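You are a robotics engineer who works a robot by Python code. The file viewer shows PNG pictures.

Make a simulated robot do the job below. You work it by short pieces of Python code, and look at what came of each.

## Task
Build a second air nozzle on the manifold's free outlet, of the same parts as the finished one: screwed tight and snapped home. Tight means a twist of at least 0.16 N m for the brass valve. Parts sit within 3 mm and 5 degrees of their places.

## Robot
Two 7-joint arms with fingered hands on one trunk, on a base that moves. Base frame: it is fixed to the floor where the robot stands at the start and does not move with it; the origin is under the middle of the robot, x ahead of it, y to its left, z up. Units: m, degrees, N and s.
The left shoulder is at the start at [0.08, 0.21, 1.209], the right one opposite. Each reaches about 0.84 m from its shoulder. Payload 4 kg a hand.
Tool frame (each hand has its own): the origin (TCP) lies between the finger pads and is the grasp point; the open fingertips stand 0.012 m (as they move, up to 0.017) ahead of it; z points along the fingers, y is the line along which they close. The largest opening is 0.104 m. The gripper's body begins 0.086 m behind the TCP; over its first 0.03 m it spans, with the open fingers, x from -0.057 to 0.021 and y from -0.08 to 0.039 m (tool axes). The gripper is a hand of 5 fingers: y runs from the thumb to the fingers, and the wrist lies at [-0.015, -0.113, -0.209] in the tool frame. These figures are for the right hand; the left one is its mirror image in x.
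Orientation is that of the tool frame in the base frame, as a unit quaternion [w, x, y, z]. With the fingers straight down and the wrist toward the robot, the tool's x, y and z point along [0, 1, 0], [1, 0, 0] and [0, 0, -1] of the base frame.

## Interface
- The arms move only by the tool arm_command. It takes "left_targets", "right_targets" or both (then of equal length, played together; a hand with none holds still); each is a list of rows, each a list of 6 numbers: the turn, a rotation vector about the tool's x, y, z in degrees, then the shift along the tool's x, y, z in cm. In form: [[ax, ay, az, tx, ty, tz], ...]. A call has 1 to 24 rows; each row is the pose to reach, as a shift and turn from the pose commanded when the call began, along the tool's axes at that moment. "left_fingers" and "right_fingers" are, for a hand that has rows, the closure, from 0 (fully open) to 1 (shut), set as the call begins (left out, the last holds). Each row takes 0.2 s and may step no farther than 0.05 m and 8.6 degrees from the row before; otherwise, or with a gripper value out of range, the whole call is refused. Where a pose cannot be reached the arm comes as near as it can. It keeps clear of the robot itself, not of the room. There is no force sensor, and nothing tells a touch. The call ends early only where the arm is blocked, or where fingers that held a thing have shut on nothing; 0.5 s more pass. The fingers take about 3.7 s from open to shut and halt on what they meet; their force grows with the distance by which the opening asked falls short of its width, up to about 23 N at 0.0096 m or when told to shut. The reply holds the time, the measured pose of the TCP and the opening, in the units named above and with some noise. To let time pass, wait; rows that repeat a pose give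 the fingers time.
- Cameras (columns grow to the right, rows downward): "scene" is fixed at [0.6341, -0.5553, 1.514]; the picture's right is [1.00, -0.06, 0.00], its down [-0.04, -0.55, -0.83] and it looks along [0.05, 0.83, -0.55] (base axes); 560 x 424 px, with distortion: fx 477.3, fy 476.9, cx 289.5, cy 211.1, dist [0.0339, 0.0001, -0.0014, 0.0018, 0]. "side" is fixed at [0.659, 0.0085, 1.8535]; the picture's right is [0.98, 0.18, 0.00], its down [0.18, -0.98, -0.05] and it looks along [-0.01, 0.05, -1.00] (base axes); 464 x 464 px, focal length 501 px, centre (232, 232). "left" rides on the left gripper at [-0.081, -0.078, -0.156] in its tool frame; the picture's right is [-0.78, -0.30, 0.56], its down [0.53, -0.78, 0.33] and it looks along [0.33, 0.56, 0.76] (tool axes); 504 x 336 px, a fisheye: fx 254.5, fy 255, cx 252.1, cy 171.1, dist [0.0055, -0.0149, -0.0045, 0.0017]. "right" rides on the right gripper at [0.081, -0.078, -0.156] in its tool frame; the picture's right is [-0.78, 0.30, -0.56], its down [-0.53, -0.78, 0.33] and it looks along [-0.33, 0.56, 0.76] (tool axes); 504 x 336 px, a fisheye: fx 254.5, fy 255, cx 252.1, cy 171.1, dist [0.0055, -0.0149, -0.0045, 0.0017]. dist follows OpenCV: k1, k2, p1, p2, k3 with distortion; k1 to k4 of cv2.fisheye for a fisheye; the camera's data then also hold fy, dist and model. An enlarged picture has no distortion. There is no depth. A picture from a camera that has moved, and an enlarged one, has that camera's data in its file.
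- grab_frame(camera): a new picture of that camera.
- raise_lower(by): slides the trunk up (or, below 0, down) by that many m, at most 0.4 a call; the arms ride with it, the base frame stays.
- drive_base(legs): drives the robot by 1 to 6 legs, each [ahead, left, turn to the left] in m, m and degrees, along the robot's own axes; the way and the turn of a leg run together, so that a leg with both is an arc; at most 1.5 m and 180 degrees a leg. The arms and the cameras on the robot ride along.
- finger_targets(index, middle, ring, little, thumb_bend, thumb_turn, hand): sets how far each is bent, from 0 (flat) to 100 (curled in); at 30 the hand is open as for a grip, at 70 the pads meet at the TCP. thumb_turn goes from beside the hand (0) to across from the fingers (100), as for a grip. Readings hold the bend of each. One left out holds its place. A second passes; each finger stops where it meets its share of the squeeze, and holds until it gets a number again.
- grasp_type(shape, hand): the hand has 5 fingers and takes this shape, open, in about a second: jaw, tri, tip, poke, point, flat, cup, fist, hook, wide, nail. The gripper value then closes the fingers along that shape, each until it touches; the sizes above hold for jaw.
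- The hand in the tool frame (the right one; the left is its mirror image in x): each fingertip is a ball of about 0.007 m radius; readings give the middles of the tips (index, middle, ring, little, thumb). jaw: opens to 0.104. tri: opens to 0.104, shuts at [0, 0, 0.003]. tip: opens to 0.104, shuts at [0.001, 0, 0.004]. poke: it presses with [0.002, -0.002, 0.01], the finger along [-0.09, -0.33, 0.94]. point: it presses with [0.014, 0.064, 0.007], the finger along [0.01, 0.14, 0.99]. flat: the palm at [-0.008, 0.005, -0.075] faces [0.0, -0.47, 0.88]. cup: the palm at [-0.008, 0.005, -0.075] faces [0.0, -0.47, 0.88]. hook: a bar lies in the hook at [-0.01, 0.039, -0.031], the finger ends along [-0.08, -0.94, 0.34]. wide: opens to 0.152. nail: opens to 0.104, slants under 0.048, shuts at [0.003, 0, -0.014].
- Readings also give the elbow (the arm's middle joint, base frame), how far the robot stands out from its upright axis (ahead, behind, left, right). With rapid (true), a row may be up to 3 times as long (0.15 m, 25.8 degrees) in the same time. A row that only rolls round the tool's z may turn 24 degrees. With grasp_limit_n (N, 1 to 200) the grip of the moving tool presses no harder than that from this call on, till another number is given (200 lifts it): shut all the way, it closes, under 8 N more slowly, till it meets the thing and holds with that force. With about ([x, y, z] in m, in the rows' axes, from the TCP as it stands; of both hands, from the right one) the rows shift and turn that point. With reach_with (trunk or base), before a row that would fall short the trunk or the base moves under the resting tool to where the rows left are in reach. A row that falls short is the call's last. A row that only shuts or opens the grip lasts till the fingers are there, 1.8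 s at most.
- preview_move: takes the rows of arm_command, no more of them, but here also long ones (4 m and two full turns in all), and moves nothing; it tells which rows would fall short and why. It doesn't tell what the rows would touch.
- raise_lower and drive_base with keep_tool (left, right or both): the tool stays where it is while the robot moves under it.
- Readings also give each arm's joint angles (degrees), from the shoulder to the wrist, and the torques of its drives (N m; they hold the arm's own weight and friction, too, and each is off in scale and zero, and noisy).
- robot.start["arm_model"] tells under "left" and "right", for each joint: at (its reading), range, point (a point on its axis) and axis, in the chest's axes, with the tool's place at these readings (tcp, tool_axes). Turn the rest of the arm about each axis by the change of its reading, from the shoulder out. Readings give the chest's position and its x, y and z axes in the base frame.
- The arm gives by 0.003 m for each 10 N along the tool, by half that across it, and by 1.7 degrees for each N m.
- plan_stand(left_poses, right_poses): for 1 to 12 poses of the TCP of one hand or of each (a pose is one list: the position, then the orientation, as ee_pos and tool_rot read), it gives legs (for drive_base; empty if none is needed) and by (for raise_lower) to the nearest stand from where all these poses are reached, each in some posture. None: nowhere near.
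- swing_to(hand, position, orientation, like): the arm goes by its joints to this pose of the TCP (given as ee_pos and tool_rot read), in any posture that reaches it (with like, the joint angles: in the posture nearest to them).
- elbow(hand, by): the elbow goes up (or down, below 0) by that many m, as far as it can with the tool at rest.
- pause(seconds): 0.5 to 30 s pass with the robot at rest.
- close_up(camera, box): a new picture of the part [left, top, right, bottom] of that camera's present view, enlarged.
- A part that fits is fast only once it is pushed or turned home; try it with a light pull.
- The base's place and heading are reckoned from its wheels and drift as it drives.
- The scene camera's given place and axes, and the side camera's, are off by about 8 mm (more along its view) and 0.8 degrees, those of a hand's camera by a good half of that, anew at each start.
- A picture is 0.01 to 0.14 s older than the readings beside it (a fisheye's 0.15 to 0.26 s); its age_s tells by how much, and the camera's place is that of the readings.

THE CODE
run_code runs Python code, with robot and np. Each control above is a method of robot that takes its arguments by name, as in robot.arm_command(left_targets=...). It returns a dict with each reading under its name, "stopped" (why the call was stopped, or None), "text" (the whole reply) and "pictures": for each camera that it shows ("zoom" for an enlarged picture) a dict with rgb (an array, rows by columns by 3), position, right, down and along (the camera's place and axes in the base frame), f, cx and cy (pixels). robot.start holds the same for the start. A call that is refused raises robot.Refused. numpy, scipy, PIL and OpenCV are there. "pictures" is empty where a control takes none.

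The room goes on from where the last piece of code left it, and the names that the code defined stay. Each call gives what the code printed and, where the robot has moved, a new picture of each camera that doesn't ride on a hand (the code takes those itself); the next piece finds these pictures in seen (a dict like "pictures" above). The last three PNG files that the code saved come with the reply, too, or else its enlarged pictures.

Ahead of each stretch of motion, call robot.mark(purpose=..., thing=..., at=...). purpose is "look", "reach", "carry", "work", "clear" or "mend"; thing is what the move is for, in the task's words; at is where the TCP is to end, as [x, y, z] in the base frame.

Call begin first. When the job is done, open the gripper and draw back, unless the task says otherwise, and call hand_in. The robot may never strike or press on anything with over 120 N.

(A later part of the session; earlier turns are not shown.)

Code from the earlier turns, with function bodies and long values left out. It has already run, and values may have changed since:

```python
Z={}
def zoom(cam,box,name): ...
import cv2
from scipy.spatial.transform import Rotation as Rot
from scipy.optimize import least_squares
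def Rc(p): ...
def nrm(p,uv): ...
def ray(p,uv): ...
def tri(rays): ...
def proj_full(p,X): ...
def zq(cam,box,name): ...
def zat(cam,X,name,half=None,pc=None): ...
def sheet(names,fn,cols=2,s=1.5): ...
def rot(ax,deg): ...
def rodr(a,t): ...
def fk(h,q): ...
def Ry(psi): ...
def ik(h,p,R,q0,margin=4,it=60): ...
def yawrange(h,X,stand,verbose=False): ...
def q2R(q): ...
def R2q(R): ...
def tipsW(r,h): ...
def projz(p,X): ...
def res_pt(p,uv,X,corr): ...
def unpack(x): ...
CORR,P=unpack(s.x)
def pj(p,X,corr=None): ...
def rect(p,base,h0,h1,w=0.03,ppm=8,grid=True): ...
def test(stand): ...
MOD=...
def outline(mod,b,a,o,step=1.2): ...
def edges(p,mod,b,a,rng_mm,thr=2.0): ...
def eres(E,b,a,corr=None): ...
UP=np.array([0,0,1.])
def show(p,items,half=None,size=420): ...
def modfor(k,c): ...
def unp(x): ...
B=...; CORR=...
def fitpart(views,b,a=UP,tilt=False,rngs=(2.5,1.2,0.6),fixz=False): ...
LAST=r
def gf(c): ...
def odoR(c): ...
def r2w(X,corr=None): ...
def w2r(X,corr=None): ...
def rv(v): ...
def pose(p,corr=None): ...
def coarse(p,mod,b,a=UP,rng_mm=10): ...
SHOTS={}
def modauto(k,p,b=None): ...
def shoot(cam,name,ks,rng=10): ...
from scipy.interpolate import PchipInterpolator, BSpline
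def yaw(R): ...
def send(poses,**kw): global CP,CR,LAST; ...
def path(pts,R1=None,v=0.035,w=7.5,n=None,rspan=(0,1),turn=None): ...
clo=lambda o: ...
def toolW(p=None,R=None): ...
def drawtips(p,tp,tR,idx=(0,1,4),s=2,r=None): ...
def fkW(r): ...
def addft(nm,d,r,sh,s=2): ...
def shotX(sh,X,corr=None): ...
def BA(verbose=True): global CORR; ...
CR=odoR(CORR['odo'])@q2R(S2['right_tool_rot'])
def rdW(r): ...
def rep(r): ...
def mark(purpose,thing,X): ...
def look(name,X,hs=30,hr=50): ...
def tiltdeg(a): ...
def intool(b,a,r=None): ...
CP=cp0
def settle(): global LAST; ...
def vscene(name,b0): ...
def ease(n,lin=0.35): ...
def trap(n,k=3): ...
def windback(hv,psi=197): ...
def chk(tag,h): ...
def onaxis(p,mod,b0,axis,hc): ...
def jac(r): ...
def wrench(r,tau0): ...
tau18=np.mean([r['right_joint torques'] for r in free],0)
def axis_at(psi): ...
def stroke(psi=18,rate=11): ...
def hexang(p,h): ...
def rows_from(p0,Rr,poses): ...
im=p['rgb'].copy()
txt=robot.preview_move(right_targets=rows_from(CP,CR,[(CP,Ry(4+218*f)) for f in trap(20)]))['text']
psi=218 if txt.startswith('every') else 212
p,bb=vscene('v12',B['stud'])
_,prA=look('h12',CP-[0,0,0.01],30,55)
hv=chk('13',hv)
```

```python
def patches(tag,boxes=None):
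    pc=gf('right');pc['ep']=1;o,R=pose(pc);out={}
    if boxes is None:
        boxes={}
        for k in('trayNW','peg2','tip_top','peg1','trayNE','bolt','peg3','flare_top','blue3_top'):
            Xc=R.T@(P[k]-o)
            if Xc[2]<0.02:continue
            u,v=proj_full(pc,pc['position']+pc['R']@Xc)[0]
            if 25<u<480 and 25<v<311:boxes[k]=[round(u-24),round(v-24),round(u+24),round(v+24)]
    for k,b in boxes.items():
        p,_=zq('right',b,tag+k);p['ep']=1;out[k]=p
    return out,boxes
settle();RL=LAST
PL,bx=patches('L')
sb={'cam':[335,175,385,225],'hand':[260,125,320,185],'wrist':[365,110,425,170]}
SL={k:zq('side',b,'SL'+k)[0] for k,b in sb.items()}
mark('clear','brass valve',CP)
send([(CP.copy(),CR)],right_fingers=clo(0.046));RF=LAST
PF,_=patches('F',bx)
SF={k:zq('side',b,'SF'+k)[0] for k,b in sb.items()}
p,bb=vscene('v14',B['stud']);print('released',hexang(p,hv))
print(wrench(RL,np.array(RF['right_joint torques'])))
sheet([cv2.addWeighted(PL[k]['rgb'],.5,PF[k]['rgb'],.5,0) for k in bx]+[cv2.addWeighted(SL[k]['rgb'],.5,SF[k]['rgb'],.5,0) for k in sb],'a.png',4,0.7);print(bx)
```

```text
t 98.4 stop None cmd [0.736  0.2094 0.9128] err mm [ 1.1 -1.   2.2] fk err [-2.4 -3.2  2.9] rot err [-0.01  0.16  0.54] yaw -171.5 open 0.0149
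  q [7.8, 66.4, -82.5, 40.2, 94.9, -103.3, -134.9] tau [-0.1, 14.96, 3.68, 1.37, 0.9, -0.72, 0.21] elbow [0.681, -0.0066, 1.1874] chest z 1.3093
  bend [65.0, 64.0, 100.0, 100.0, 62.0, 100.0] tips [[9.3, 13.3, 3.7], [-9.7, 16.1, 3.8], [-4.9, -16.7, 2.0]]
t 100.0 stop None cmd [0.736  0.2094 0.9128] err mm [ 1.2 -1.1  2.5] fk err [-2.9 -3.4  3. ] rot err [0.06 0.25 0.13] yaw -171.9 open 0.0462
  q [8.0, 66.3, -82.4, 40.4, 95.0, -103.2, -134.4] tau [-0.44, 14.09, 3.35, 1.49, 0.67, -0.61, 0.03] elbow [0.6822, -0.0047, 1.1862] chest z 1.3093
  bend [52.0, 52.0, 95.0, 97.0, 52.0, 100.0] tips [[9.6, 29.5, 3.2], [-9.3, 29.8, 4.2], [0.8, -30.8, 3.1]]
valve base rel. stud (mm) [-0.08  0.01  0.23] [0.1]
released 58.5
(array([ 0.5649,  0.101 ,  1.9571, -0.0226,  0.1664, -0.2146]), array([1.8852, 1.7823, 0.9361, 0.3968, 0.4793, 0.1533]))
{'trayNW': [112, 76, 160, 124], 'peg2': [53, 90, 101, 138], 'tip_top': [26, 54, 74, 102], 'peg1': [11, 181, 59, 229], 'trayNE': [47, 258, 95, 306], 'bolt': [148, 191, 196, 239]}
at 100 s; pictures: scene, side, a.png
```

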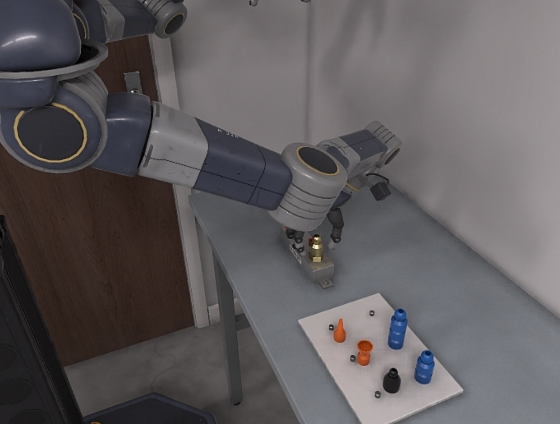

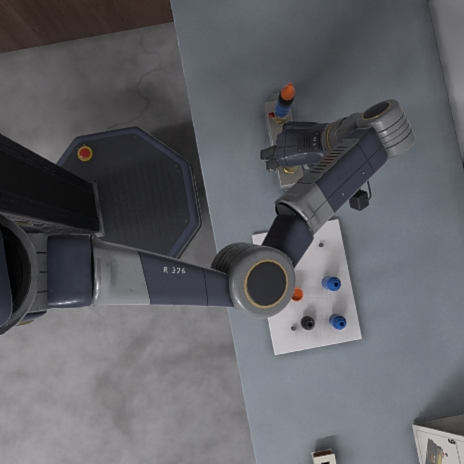

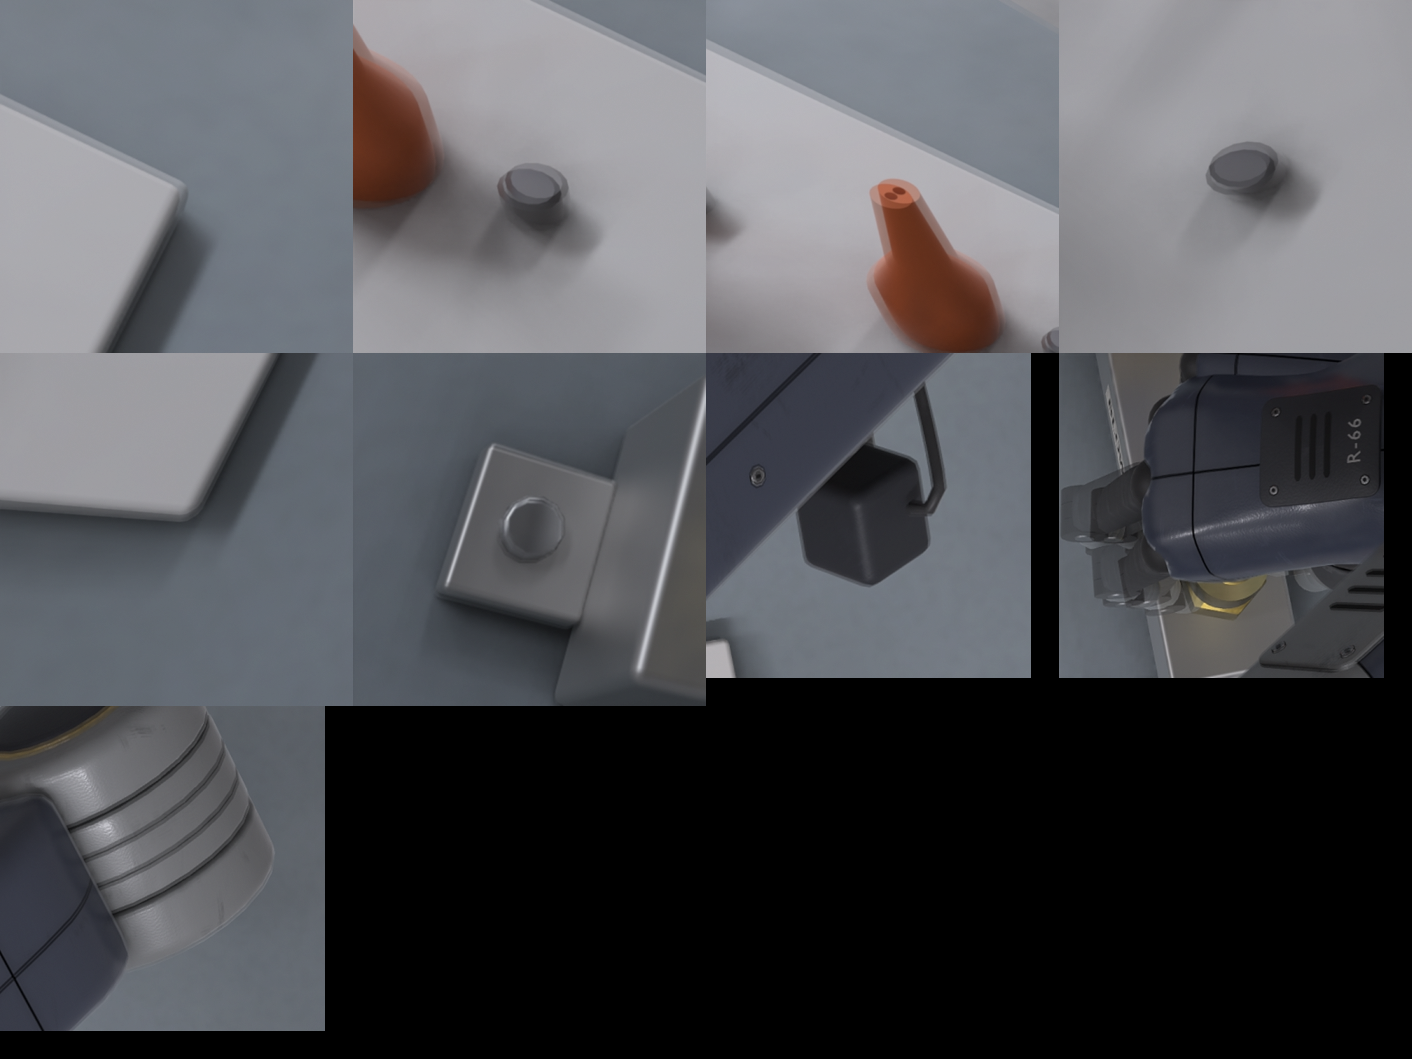

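```python
def shift(a,b,uv,h=50,m=25):
    u,v=int(round(uv[0])),int(round(uv[1]));g=lambda I:cv2.GaussianBlur(I.astype(np.float32),(0,0),1.5)
    T=g(a)[v-h:v+h,u-h:u+h];S=g(b)[v-h-m:v+h+m,u-h-m:u+h+m];C=cv2.matchTemplate(S,T,cv2.TM_CCOEFF_NORMED)
    j,i=np.unravel_index(C.argmax(),C.shape);f=lambda a,b,c:0.5*(a-c)/(a-2*b+c)
    return np.array([i-m+f(*C[j,i-1:i+2]),j-m+f(*C[j-1:j+2,i])])
def springback(PL,PF,piv):
    D={k:shift(PL[k]['rgb'],PF[k]['rgb'],pj(PL[k],P[k])[0]) for k in PL};print(D)
    def G(x):
        return np.concatenate([pj(PL[k],piv+rv(np.radians(x[3:])).T@(P[k]-piv-x[:3]/1e3))[0]-pj(PL[k],P[k])[0]-D[k] for k in PL])
    s=least_squares(G,np.zeros(6)+1e-3);print('shift mm',s.x[:3],'turn deg',s.x[3:],'sd',np.sqrt(np.diag(np.linalg.inv(s.jac.T@s.jac)))*max(.2,s.fun.std()),'res',s.fun.round(1));return s.x
x=springback(PL,PF,CP);print('torque',x[5]/1.7)
sheet([Z[n]['rgb'][150:330,190:370] for n in('v11','v13','v14')],'a.png',3,2.5)
```

```text
{'trayNW': array([-12.1811,   5.6957]), 'peg2': array([-10.618 ,   8.3933]), 'tip_top': array([-11.2107,   7.3676]), 'peg1': array([-4.3157, 11.281 ]), 'trayNE': array([0.5566, 9.7982]), 'bolt': array([-3.1005,  4.9676])}
shift mm [-0.1293  0.1326  0.2272] turn deg [-0.0964  0.0556 -0.4889] sd [0.0394 0.0391 0.0781 0.0356 0.0255 0.0094] res [-0.  -0.1  0.1  0.1  0.   0.  -0.3 -0.1  0.2 -0.1  0.   0.1]
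torque -0.28756195202702306
at 100 s; pictures: a.png
```

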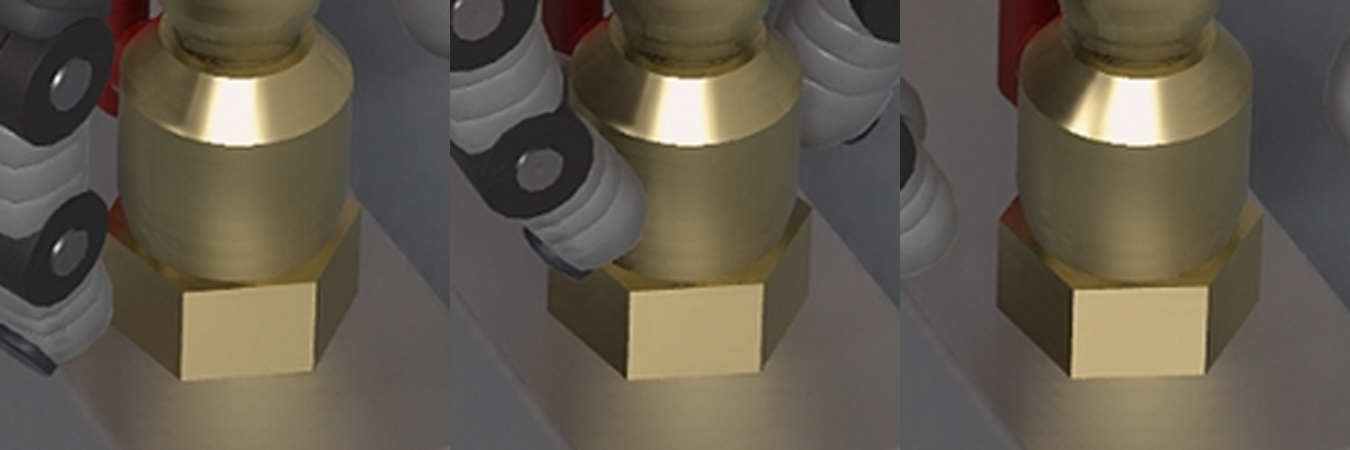

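```python
def spline_rows(ctrl,wts):
    C=np.vstack(ctrl);k=min(2,len(C)-1);sp=BSpline(np.r_[[0]*k,np.linspace(0,1,len(C)-k+1),[1]*k],C,k);u=np.linspace(0,1,500)
    L=np.r_[0,np.cumsum(np.linalg.norm(np.diff(sp(u),axis=0),axis=1))];s_=np.cumsum(wts)/np.sum(wts)
    return [sp(np.interp(a*L[-1],L,u)) for a in s_]
B['nvalve']=B['stud']+[0,0,0.00025]
pre=[CP+[0,0,z] for z in(0.005,0.016,0.030,0.043)]
tgt=B['blue3']+[0,0,0.097]
pts=pre+spline_rows([pre[-1],pre[-1]+[0,0,0.035],tgt+[0,0,0.04],tgt],[1]*16+[.85,.65,.45,.2])
ang=188-np.cumsum([0,0,2,5]+[8.4]*18+[5,1.8]);print(ang[-1])
poses=[(p,Ry(a)) for p,a in zip(pts,ang)]
txt=robot.preview_move(right_targets=rows_from(CP,CR,poses))['text'];print(txt[:200]);assert txt.startswith('every')
mark('reach','blue hose',tgt)
send(poses);settle();S4=LAST
ims=shoot('right','r4',['blue3','tip'],5)
def regshot(name,sig=0.0013):
    def G(x):
        c=dict(CORR);c[name]=x*1e-3;r=[x/np.array([sig*1e3]*3+[1.7]*3)]
        for k,E in SHOTS[name]:
            e=eres(E,B[k],UP,c);r.append(e/(1+(e/0.3)**2)**.25/max(0.25,0.08*np.sqrt(len(e))))
        return np.concatenate(r)
    CORR[name]=least_squares(G,np.zeros(6)).x*1e-3;print(name,CORR[name]*1e3)
regshot('r4');tp=shotX('r4',S4['right_ee_pos']);print('tcp-cmd',(tp-CP)*1e3)
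ps,pr=look('p2',CP-[0,0,0.02],35,58);pr['shot']='r4'
sheet([drawtips(ps,CP,CR,s=1.5),drawtips(pr,CP,CR,s=1.5)],'a.png',2,1);sheet(ims,'b.png',2,1)
```

```text
22.999999999999943
every row is in reach
right fingertips at the last pose, as now bent (base frame): [[0.872, 0.025, 0.951], [0.879, 0.008, 0.951], [0.852, -0.021, 1.01], [0.855, -0.032, 1.018], [0.82, -0.008, 0.952]]
t 105.2 stop None cmd [0.8516 0.0009 0.9532] err mm [0.3 0.1 2.2] fk err [-2.1 -2.8  2.5] rot err [-0.03  0.16  0.1 ] yaw 23.1 open 0.0462
  q [75.7, 46.4, -83.1, 96.9, 38.9, -63.6, 13.2] tau [-0.44, 9.08, 4.41, 3.75, -0.18, 0.77, 0.1] elbow [0.5195, -0.2359, 1.1024] chest z 1.3093
  bend [52.0, 52.0, 95.0, 96.0, 52.0, 100.0] tips [[9.6, 29.5, 3.2], [-9.3, 29.8, 4.2], [0.8, -30.8, 3.1]]
t 105.7 stop None cmd [0.8516 0.0009 0.9532] err mm [ 0.5 -0.2  2.3] fk err [-2.1 -3.6  2.6] rot err [-0.19  0.13  0.19] yaw 23.2 open 0.0462
  q [75.7, 46.5, -83.1, 96.9, 38.9, -63.7, 13.1] tau [-0.4, 8.94, 4.3, 4.01, -0.03, 0.86, -0.01] elbow [0.5195, -0.2359, 1.1024] chest z 1.3093
  bend [52.0, 52.0, 95.0, 96.0, 52.0, 100.0] tips [[9.6, 29.5, 3.2], [-9.3, 29.8, 4.2], [0.8, -30.8, 3.1]]
r4 blue3 [-0.2  0.5 -0.3] [0.13]
r4 tip [-0.6  0.4 -0.6] [0.21]
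r4 [ 0.5947 -0.7056 -0.5719  0.4869 -0.1007 -1.021 ]
tcp-cmd [ 1.0546 -0.9108  1.7207]
0 [541.  154.5] ppm 5.37
1 [607.6 222.6] ppm 5.47
4 [303.9 291.2] ppm 5.58
0 [468.2  94.1] ppm 7.5
1 [570.6 166.2] ppm 7.24
4 [367.1 561.6] ppm 8.83
at 106 s; pictures: scene, side, a.png, b.png
```

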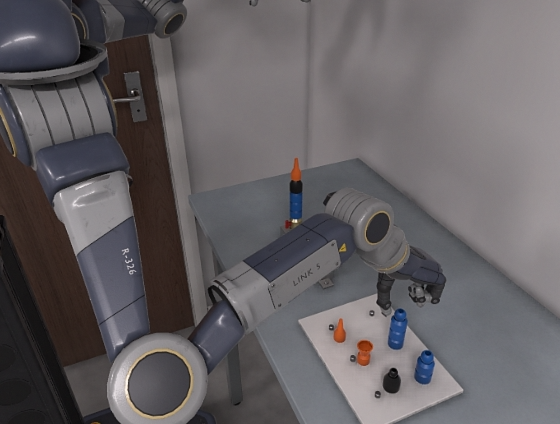

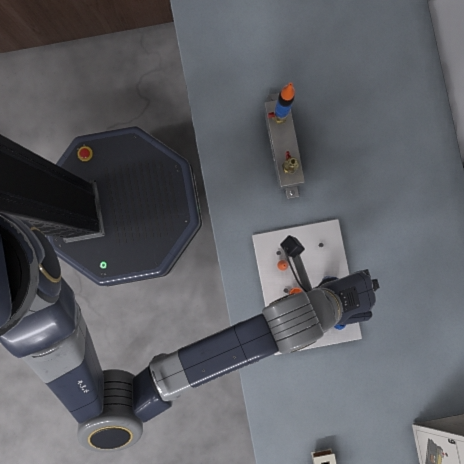

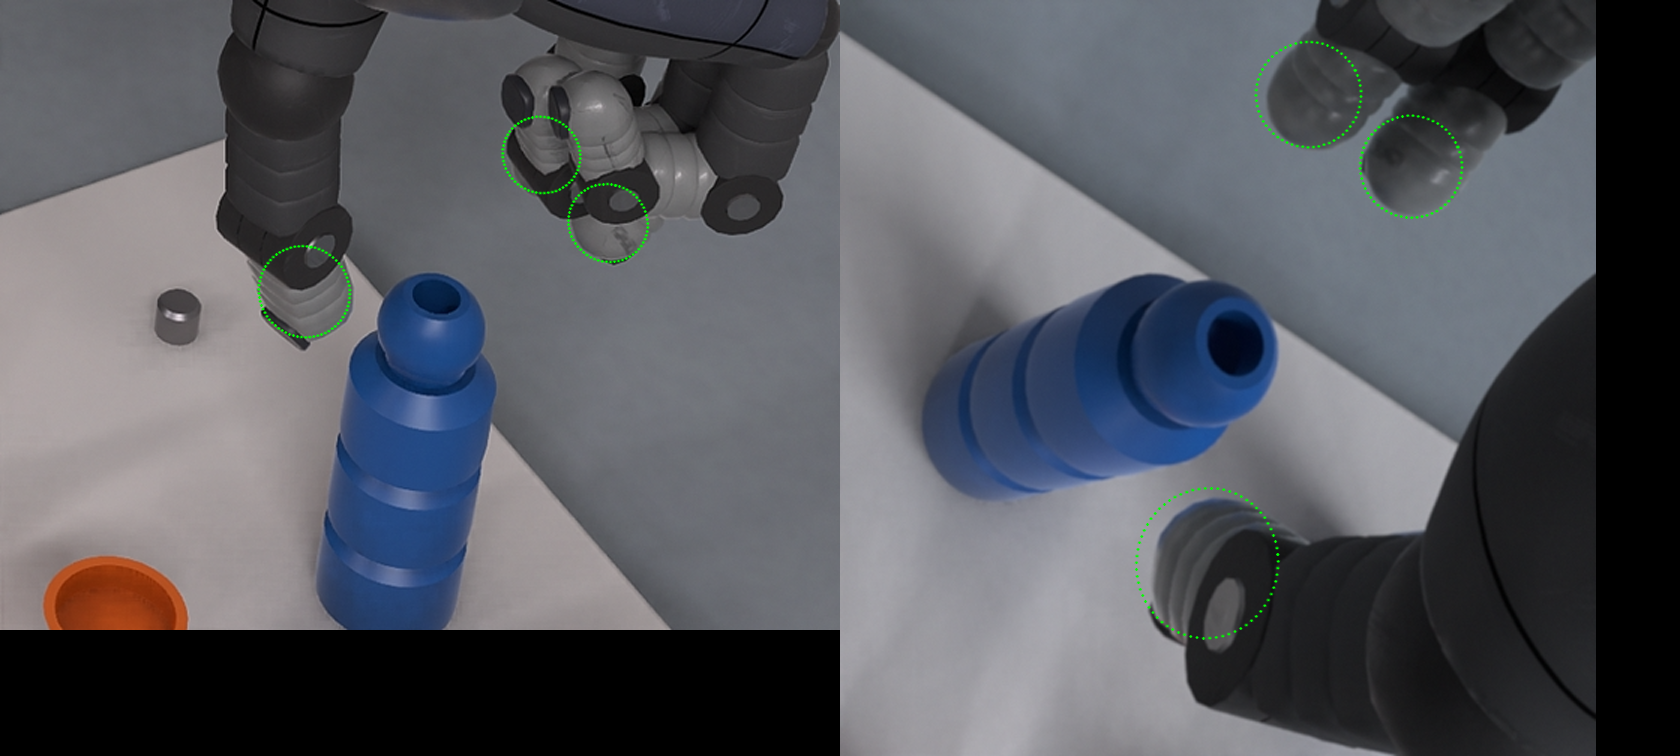

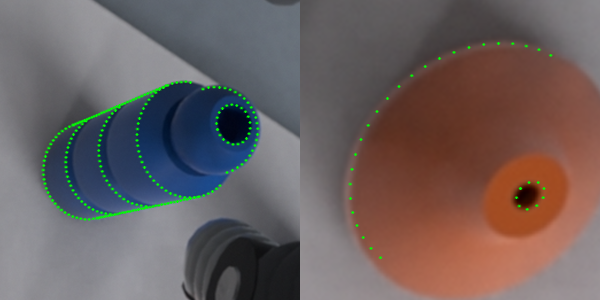

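```python
g=B['blue3']+[-0.0003,0.0003,0.055]
mark('reach','blue hose',g)
send(path([g],None,v=0.016),right_fingers=clo(0.038))
send([(CP.copy(),CR)],right_fingers=1.0)
ps,pr=look('g2',CP-[0,0,0.012],30,55)
b,a,e=fitpart([(ps,MOD['blue3'])],B['blue3'],tilt=True,fixz=True,rngs=(2,1,.5));print((b-B['blue3'])*1e3,tiltdeg(a),e)
b2,a2,e=fitpart([(pr,MOD['blue3'])],B['blue3']+coarse(pr,MOD['blue3'],B['blue3'],UP,4),tilt=True,rngs=(2,1,.5));print((b2-B['blue3'])*1e3,tiltdeg(a2),e)
sheet([show(ps,[(MOD['blue3'],b,a)],size=600),show(pr,[(MOD['blue3'],b2,a2)],size=600)],'a.png',2,1)
```

```text
t 107.3 stop None cmd [0.8513 0.0012 0.9112] err mm [ 0.9 -2.5  0.2] fk err [-2.  -3.9  2.8] rot err [-0.19  0.13  0.19] yaw 23.2 open 0.0361
  q [77.4, 42.7, -87.0, 92.5, 36.0, -57.4, 11.1] tau [-0.73, 8.79, 4.44, 4.23, -0.13, 0.77, 0.07] elbow [0.507, -0.2252, 1.0878] chest z 1.3095
  bend [55.0, 55.0, 95.0, 96.0, 56.0, 100.0] tips [[9.1, 26.2, 4.0], [-8.8, 25.8, 3.9], [-0.4, -26.4, 3.5]]
t 108.8 stop None cmd [0.8513 0.0012 0.9112] err mm [ 1.  -2.1  0.6] fk err [-2.2 -3.7  2.7] rot err [-0.19  0.13  0.19] yaw 23.2 open 0.0189
  q [77.3, 42.7, -87.0, 92.5, 35.9, -57.5, 11.2] tau [-0.67, 8.0, 4.22, 4.31, -0.01, 0.9, 0.08] elbow [0.507, -0.2252, 1.0878] chest z 1.3095
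  bend [63.0, 63.0, 98.0, 100.0, 62.0, 100.0] tips [[9.3, 15.7, 4.9], [-8.6, 15.7, 2.9], [-0.2, -16.9, 2.4]]
[-0.0709 -1.5673  0.    ] [0.35 1.68] [0.1]
[-0.9831 -2.2777  3.4644] [-0.02  1.81] [0.08]
at 109 s; pictures: scene, side, a.png
```

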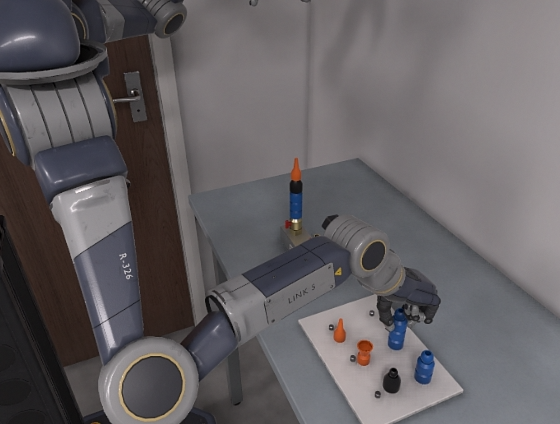

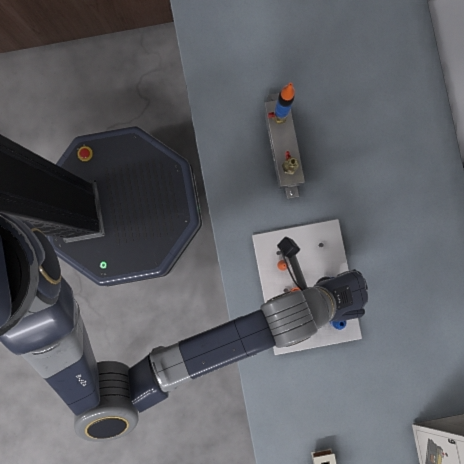

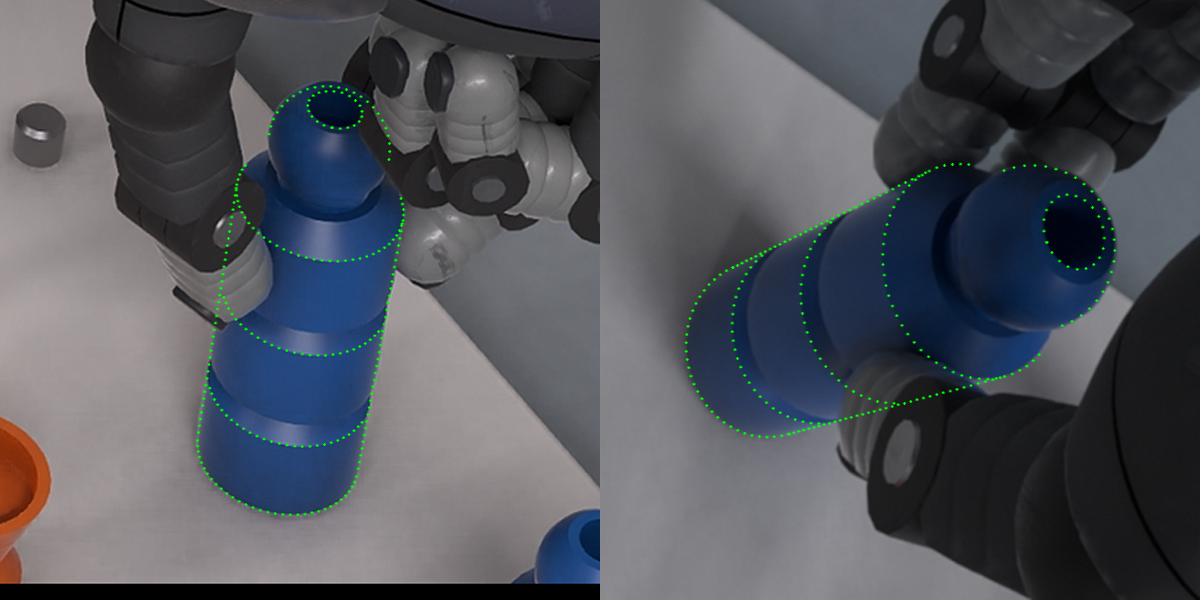

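```python
def upright(a):
    a=a/np.linalg.norm(a);v=np.cross(a,UP);return rv(v)
def carry(b,a,dest,thing,lift,over=0.025,psi=None):
    D=upright(a)
    if psi is not None:D=rot(UP,psi-yaw(CR))@D
    tgt=dest+D@(CP-b)
    poses=path([CP+[0,0,lift],tgt+[0,0,over],tgt],D@CR,v=0.035,rspan=(0.1,0.9))
    txt=robot.preview_move(right_targets=rows_from(CP,CR,poses))['text'];assert txt.startswith('every'),txt
    mark('carry',thing,tgt);send(poses)
def measure(tag,held,b0,tm,tb,tms=None,heldS=None,a0=UP):
    """register the hand picture on the target part, then fit the held part in both views"""
    ps,pr=look(tag,b0+[0,0,0.018],32,55)
    CORR[tag]=np.zeros(6);pr['shot']=tag
    dl=coarse(pr,tm,tb,UP,4);bt,_,e=fitpart([(pr,tm)],tb+dl,fixz=True,rngs=(1.2,.6));CORR[tag][:3]=tb-bt;print('hand shot shift',(tb-bt)*1e3,e)
    bs,_,e=fitpart([(ps,tms or tm)],tb,fixz=True,rngs=(1.2,.6));print('scene target off',(bs-tb)*1e3,e)
    bh,ah,e=fitpart([(pr,held)],b0+coarse(pr,held,b0,a0,4),a0,tilt=True,rngs=(1.5,.8,.5));print('hand only',(bh-tb)*1e3,tiltdeg(ah),e)
    hs=heldS or held
    b1,a1,e=fitpart([(ps,hs)],b0+coarse(ps,hs,b0,ah,4),ah,tilt=True,fixz=True,rngs=(1.5,.8,.5));print('scene only',(b1-tb)*1e3,tiltdeg(a1),e)
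    Es=[edges(pr,held,bh,ah,.5),edges(ps,hs,b1,a1,.5)]
    x=least_squares(lambda x:np.concatenate([eres(E,b0+x[:3]/1e3,np.r_[x[3:]/50,1]) for E in Es]),np.zeros(5),loss='soft_l1',f_scale=.2).x
    b=b0+x[:3]/1e3;a=np.r_[x[3:]/50,1];a/=np.linalg.norm(a);print('BOTH',(b-tb)*1e3,tiltdeg(a),[round(float(np.median(np.abs(eres(E,b,a)))),2) for E in Es])
    sheet([show(ps,[(hs,b,a),(tms or tm,tb,UP)],size=700),show(pr,[(held,b,a),(tm,tb,UP)],size=700)],'a.png',2,1)
    return b,a
dest=B['nvalve']+[0,0,0.0566+0.016]
carry(b,(a+a2)/2,dest,'blue hose',0.13);settle()
TMV=[('arc',34.3,13.4,-80,80),('cyl',18,13.4,33,13.4),('ball',48.5,9.7,110,250)]
b,a=measure('m1',MOD['blue3'],dest,TMV,B['nvalve'],MOD['valve'])
```

```text
t 112.8 stop None cmd [0.7356 0.2097 1.012 ] err mm [-0.6 -1.3  0.3] fk err [-1.8 -1.8  1. ] rot err [-0.12 -0.08 -0.06] yaw 22.9 open 0.0189
  q [37.8, 48.3, -81.9, 111.2, 20.0, -88.1, 56.1] tau [0.14, 8.12, 3.5, 3.62, -0.75, 0.63, -0.01] elbow [0.6156, -0.1317, 1.1095] chest z 1.3082
  bend [62.0, 64.0, 100.0, 100.0, 62.0, 100.0] tips [[7.5, 15.7, 3.8], [-8.6, 15.7, 2.9], [1.4, -17.3, 2.9]]
t 113.3 stop None cmd [0.7356 0.2097 1.012 ] err mm [-0.7 -1.1  0.4] fk err [-1.8 -1.8  1. ] rot err [ 0.    0.11 -0.06] yaw 22.9 open 0.0184
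  q [37.8, 48.3, -81.9, 111.2, 20.0, -88.1, 56.1] tau [-0.64, 8.34, 4.12, 3.44, -0.6, 0.56, 0.12] elbow [0.6156, -0.1317, 1.1095] chest z 1.3082
  bend [63.0, 64.0, 100.0, 100.0, 62.0, 100.0] tips [[7.5, 15.7, 3.8], [-8.6, 15.7, 2.9], [1.1, -18.2, 3.0]]
hand shot shift [0.4679 0.8871 0.0685] [0.09]
scene target off [-0.0384 -0.0433  0.    ] [0.13]
hand only [-1.1077  1.8155 75.8599] [-0.21  0.6 ] [0.05]
scene only [ 0.068   1.2947 73.2657] [ 0.11 -0.18] [0.12]
BOTH [-0.0007  1.4636 72.9982] [0.39 0.25] [0.14, 0.14]
at 113 s; pictures: scene, side, a.png
```

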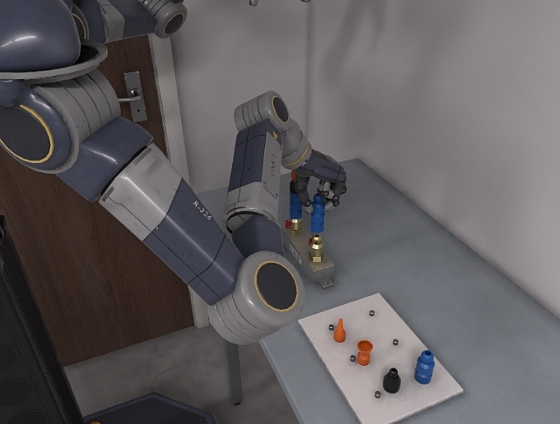

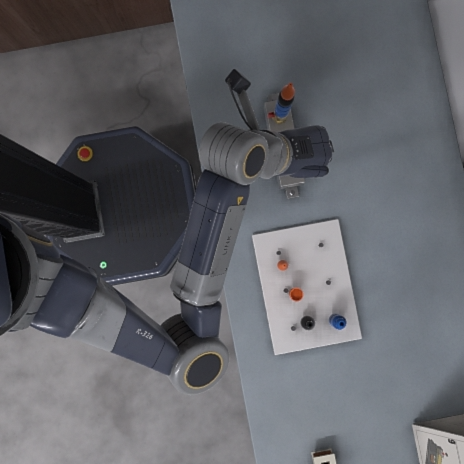

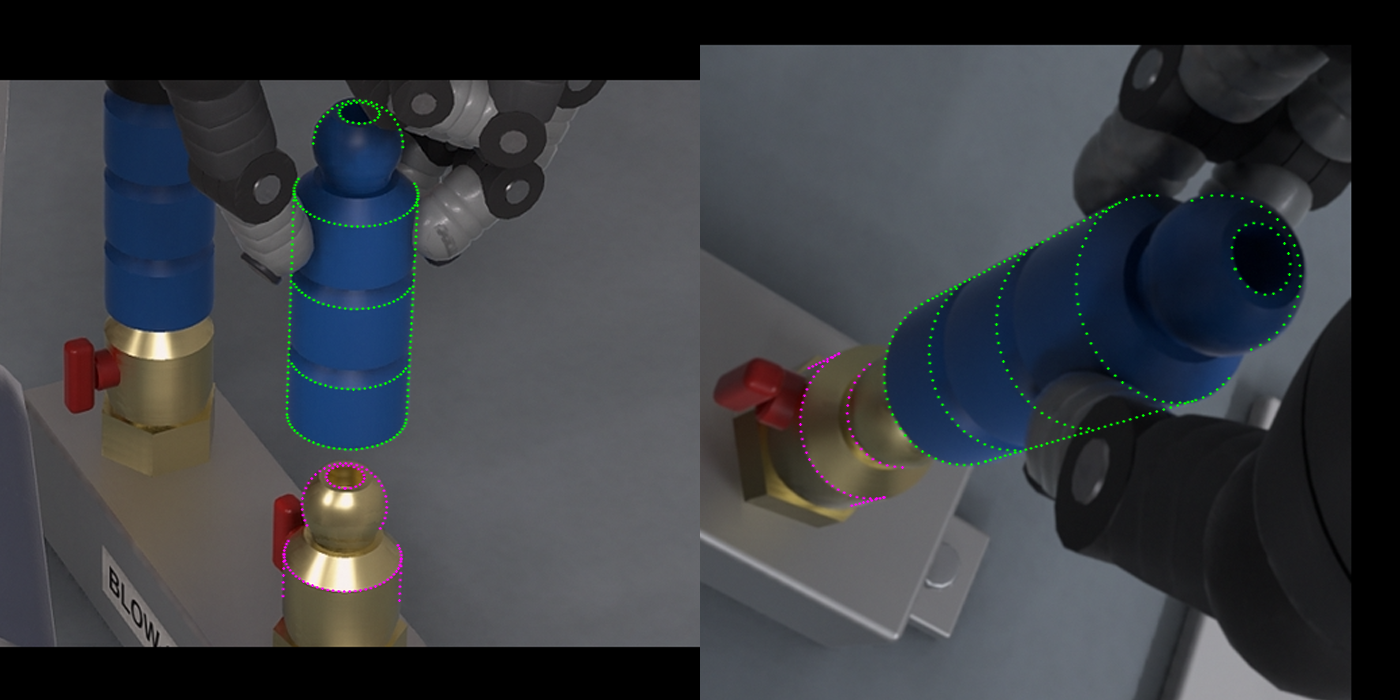

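```python
def press(b,a,tb,h_touch,h_end,thing,step=0.002):
    D=upright(a);R1=D@CR;off=D@(CP-b)
    p1=tb+[0,0,h_touch]+off;p2=tb+[0,0,h_end]+off;c0=CP.copy();r0=CR.copy();v=Rot.from_matrix(D).as_rotvec()
    poses=[(np.r_[c0[:2]+(p1-c0)[:2]*l,c0[2]+(p1-c0)[2]*f],rv(v*l)@r0) for l,f in((.45,.18),(.85,.5),(1,.8),(1,1))]
    n=int(np.ceil((h_touch-h_end)/step));poses+=[(p1+(p2-p1)*(i+1)/n,R1) for i in range(n)]
    mark('work',thing,p2);send(poses);return off
def seated(tag,mod,tb,h,hc,rng=10):
    p,_=zat('scene',tb+[0,0,h+hc*.5],tag,32)
    best=None
    b0=tb+[0,0,h];b,a,e=fitpart([(p,mod)],b0+coarse(p,mod,b0,UP,rng),tilt=True,fixz=True,rngs=(1.5,.8,.5))
    o=pose(p)[0];d=b-o;t=((tb-o)[:2]@d[:2])/(d[:2]@d[:2]);bb=o+d*t
    bb,a,e=fitpart([(p,mod)],bb,a,tilt=True,fixz=True,rngs=(.6,));d=bb-o;t=((tb-o)[:2]@d[:2])/(d[:2]@d[:2]);bb=o+d*t
    print('base rel. part below (mm)',((bb-tb)*1e3).round(2),'tilt',tiltdeg(a),e)
    _,pr=look(tag,bb+[0,0,hc*.6],30,50)
    sheet([show(p,[(mod,bb,a)],half=205,size=700),cv2.resize(pr['rgb'],(700,700))],'a.png',2,1)
    return bb,a
off=press(b,a,B['nvalve'],0.056,0.041,'blue hose')
bb,aa=seated('s1',MOD['blue3'],B['nvalve'],0.046,0.04,7)
```

```text
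t 116.0 stop None cmd [0.7353 0.208  0.98  ] err mm [1.2 0.3 3.3] fk err [-1.8 -1.5  3.7] rot err [-0.18  0.17  0.03] yaw 23.0 open 0.018
  q [40.9, 44.5, -86.3, 109.3, 15.9, -83.4, 55.6] tau [0.08, 7.55, 3.35, 2.5, -0.4, 0.29, -0.07] elbow [0.5978, -0.139, 1.0952] chest z 1.3083
  bend [63.0, 64.0, 100.0, 100.0, 62.0, 100.0] tips [[7.5, 15.7, 3.8], [-8.6, 15.7, 2.9], [-0.5, -18.1, 3.3]]
base rel. part below (mm) [-0.37  0.05 43.41] tilt [ 0.12 -0.77] [0.09]
at 116 s; pictures: scene, side, a.png
```

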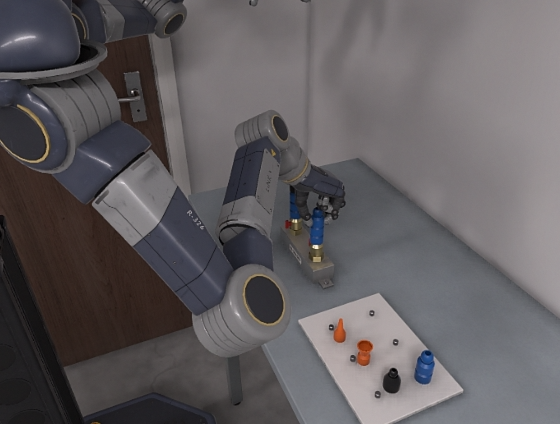

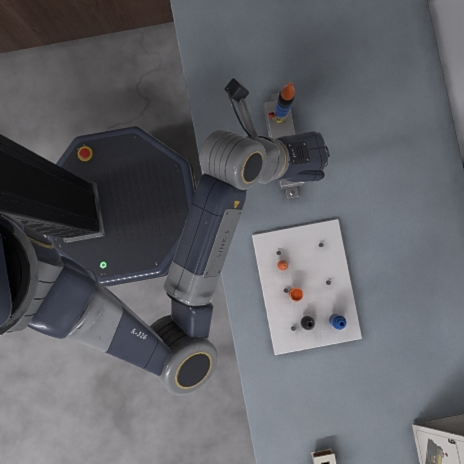

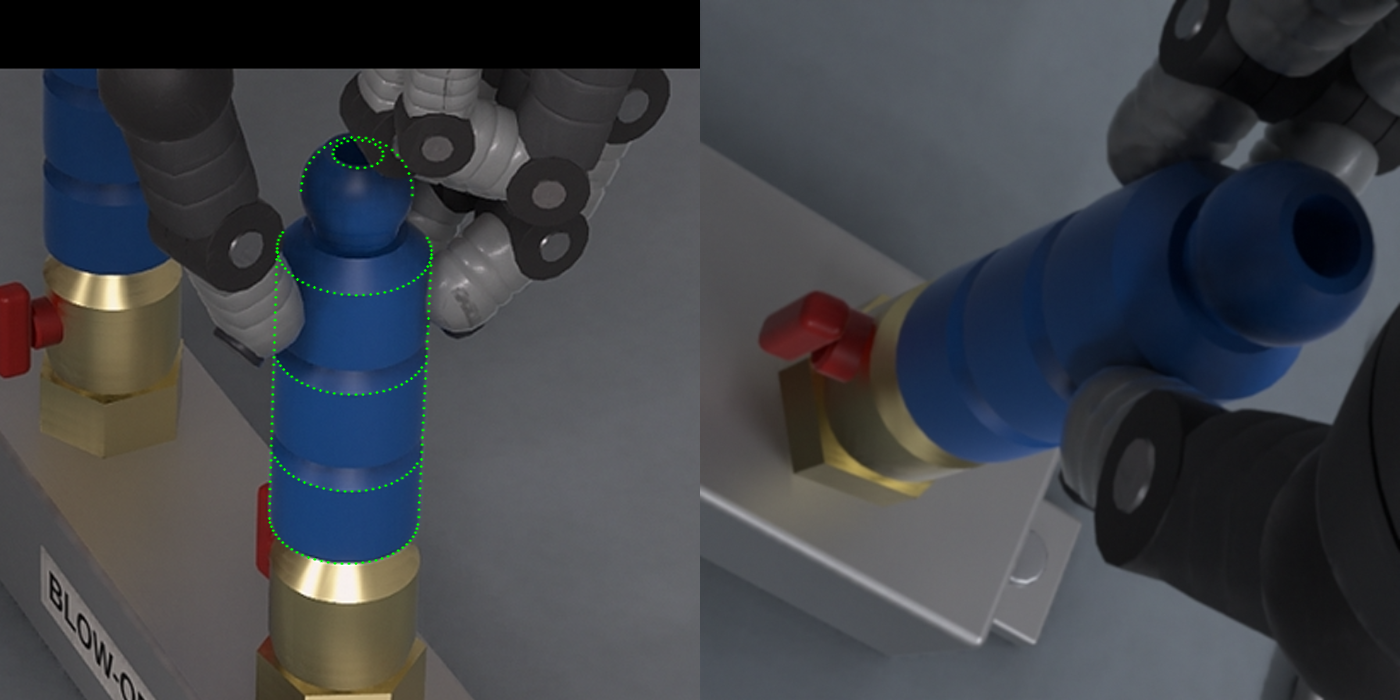

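```python
g=CP-[0,0,0.0045];mark('work','blue hose',g)
send([(CP-[0,0,z],CR) for z in(.0015,.003,.0045)])
bb,aa=seated('s2',MOD['blue3'],B['nvalve'],0.043,0.04,3)
def arch(p,axis,h,r,span=50):
    m=[('arc',0,r,-span,span)];b=np.array(axis)+[0,0,h/1e3]
    for rg in(1.2,.6):
        E=edges(p,m,b,UP,rg);b=b+[0,0,least_squares(lambda x:eres(E,b+[0,0,x[0]/1e3],UP),[0.],loss='cauchy',f_scale=.15).x[0]/1e3]
    return round(float((b[2]-axis[2])*1e3),2)
for n in('s1','s2'):
    p=Z[n];print(n,'new',arch(p,B['nvalve'],34.3,13.4),arch(p,B['nvalve'],43.2,13.4),'fin',arch(p,B['fin'],34.3,13.4),arch(p,B['fin'],43.2,13.4))
```

```text
t 116.7 stop None cmd [0.7353 0.208  0.9755] err mm [ 0.7 -0.4  5.5] fk err [-1.7 -2.3  7.9] rot err [-0.28  0.24 -0.06] yaw 22.9 open 0.0181
  q [41.1, 44.9, -86.9, 108.9, 16.0, -82.8, 56.2] tau [0.22, 5.97, 1.79, 0.54, -0.26, 0.06, -0.1] elbow [0.6021, -0.1379, 1.0967] chest z 1.3099
  bend [64.0, 64.0, 100.0, 100.0, 62.0, 100.0] tips [[10.0, 15.3, 4.5], [-8.6, 15.7, 2.9], [0.1, -17.0, 2.3]]
base rel. part below (mm) [ 0.03 -0.   42.46] tilt [-0.  -0.5] [0.09]
s1 new 34.3 43.34 fin 34.41 42.63
s2 new 34.26 42.46 fin 34.38 42.52
at 117 s; pictures: scene, side, a.png
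```

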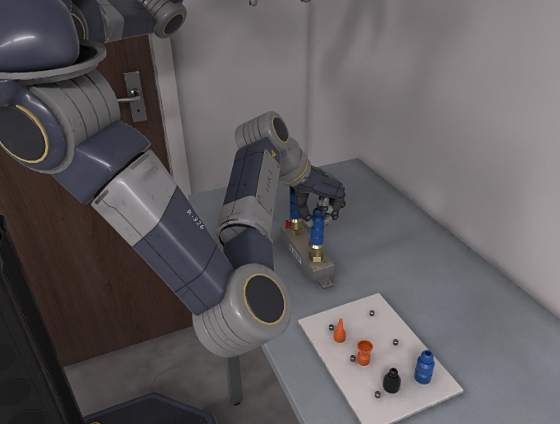

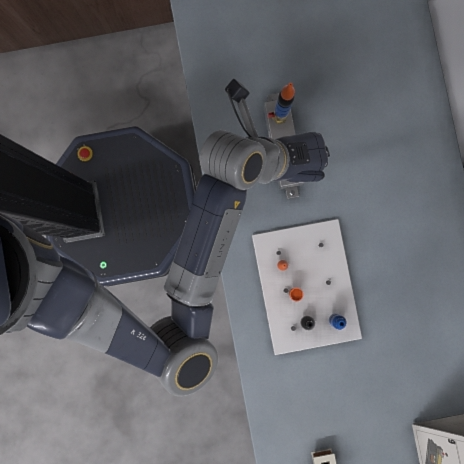

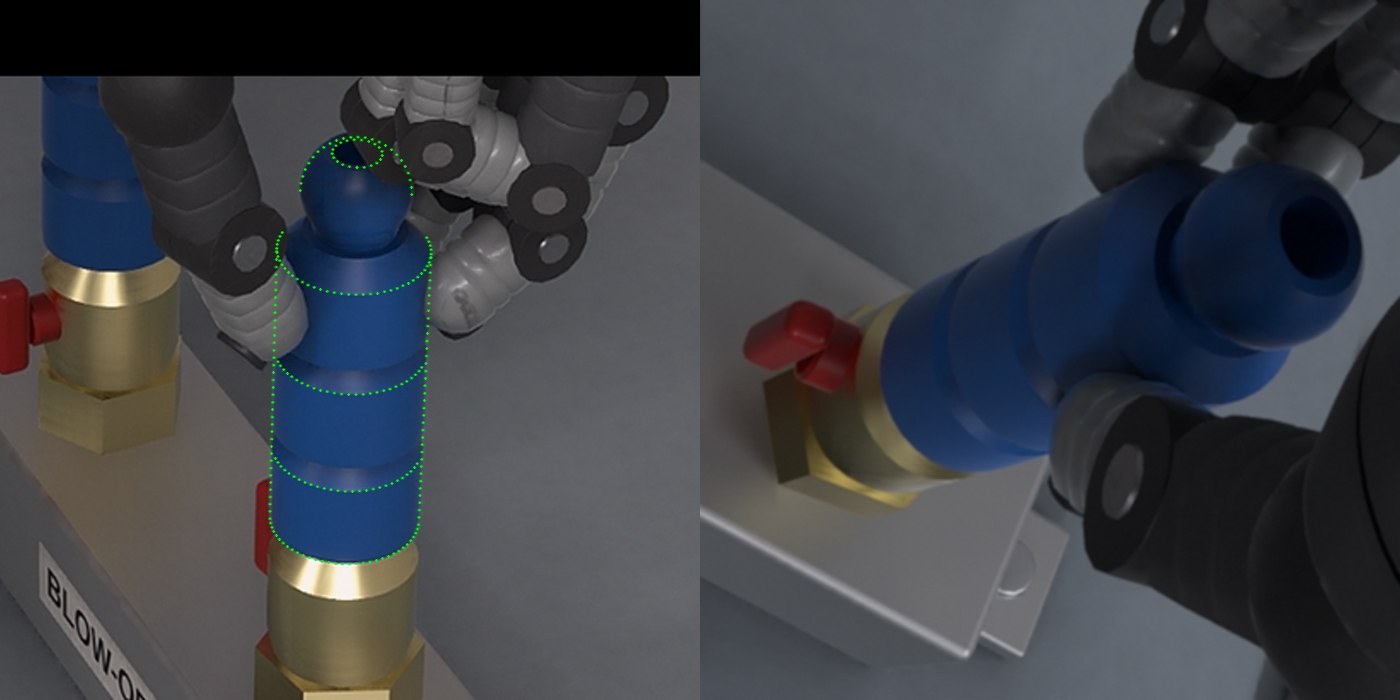

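```python
g=CP+[0,0,0.0068];mark('work','blue hose',g)
send([(CP+[0,0,z],CR) for z in(.003,.0055,.0068)])
bb,aa=seated('s3',MOD['blue3'],B['nvalve'],0.043,0.04,3)
p=Z['s3'];print(arch(p,B['nvalve'],34.3,13.4),arch(p,B['nvalve'],43,13.4))
```

```text
t 117.6 stop None cmd [0.7353 0.208  0.9823] err mm [ 1.1 -0.4 -0. ] fk err [-1.8 -2.1  1.6] rot err [-0.34  0.56 -0.06] yaw 22.9 open 0.0174
  q [40.8, 45.1, -86.5, 109.2, 16.4, -83.6, 56.1] tau [0.23, 8.71, 5.12, 5.14, -1.12, 0.9, 0.03] elbow [0.6023, -0.1392, 1.0944] chest z 1.3089
  bend [63.0, 64.0, 100.0, 100.0, 62.0, 100.0] tips [[10.0, 15.3, 4.5], [-8.6, 15.7, 2.9], [0.1, -17.0, 2.3]]
base rel. part below (mm) [-0.01  0.   42.46] tilt [ 0.02 -0.52] [0.08]
34.27 42.46
at 118 s; pictures: scene, side, a.png
```

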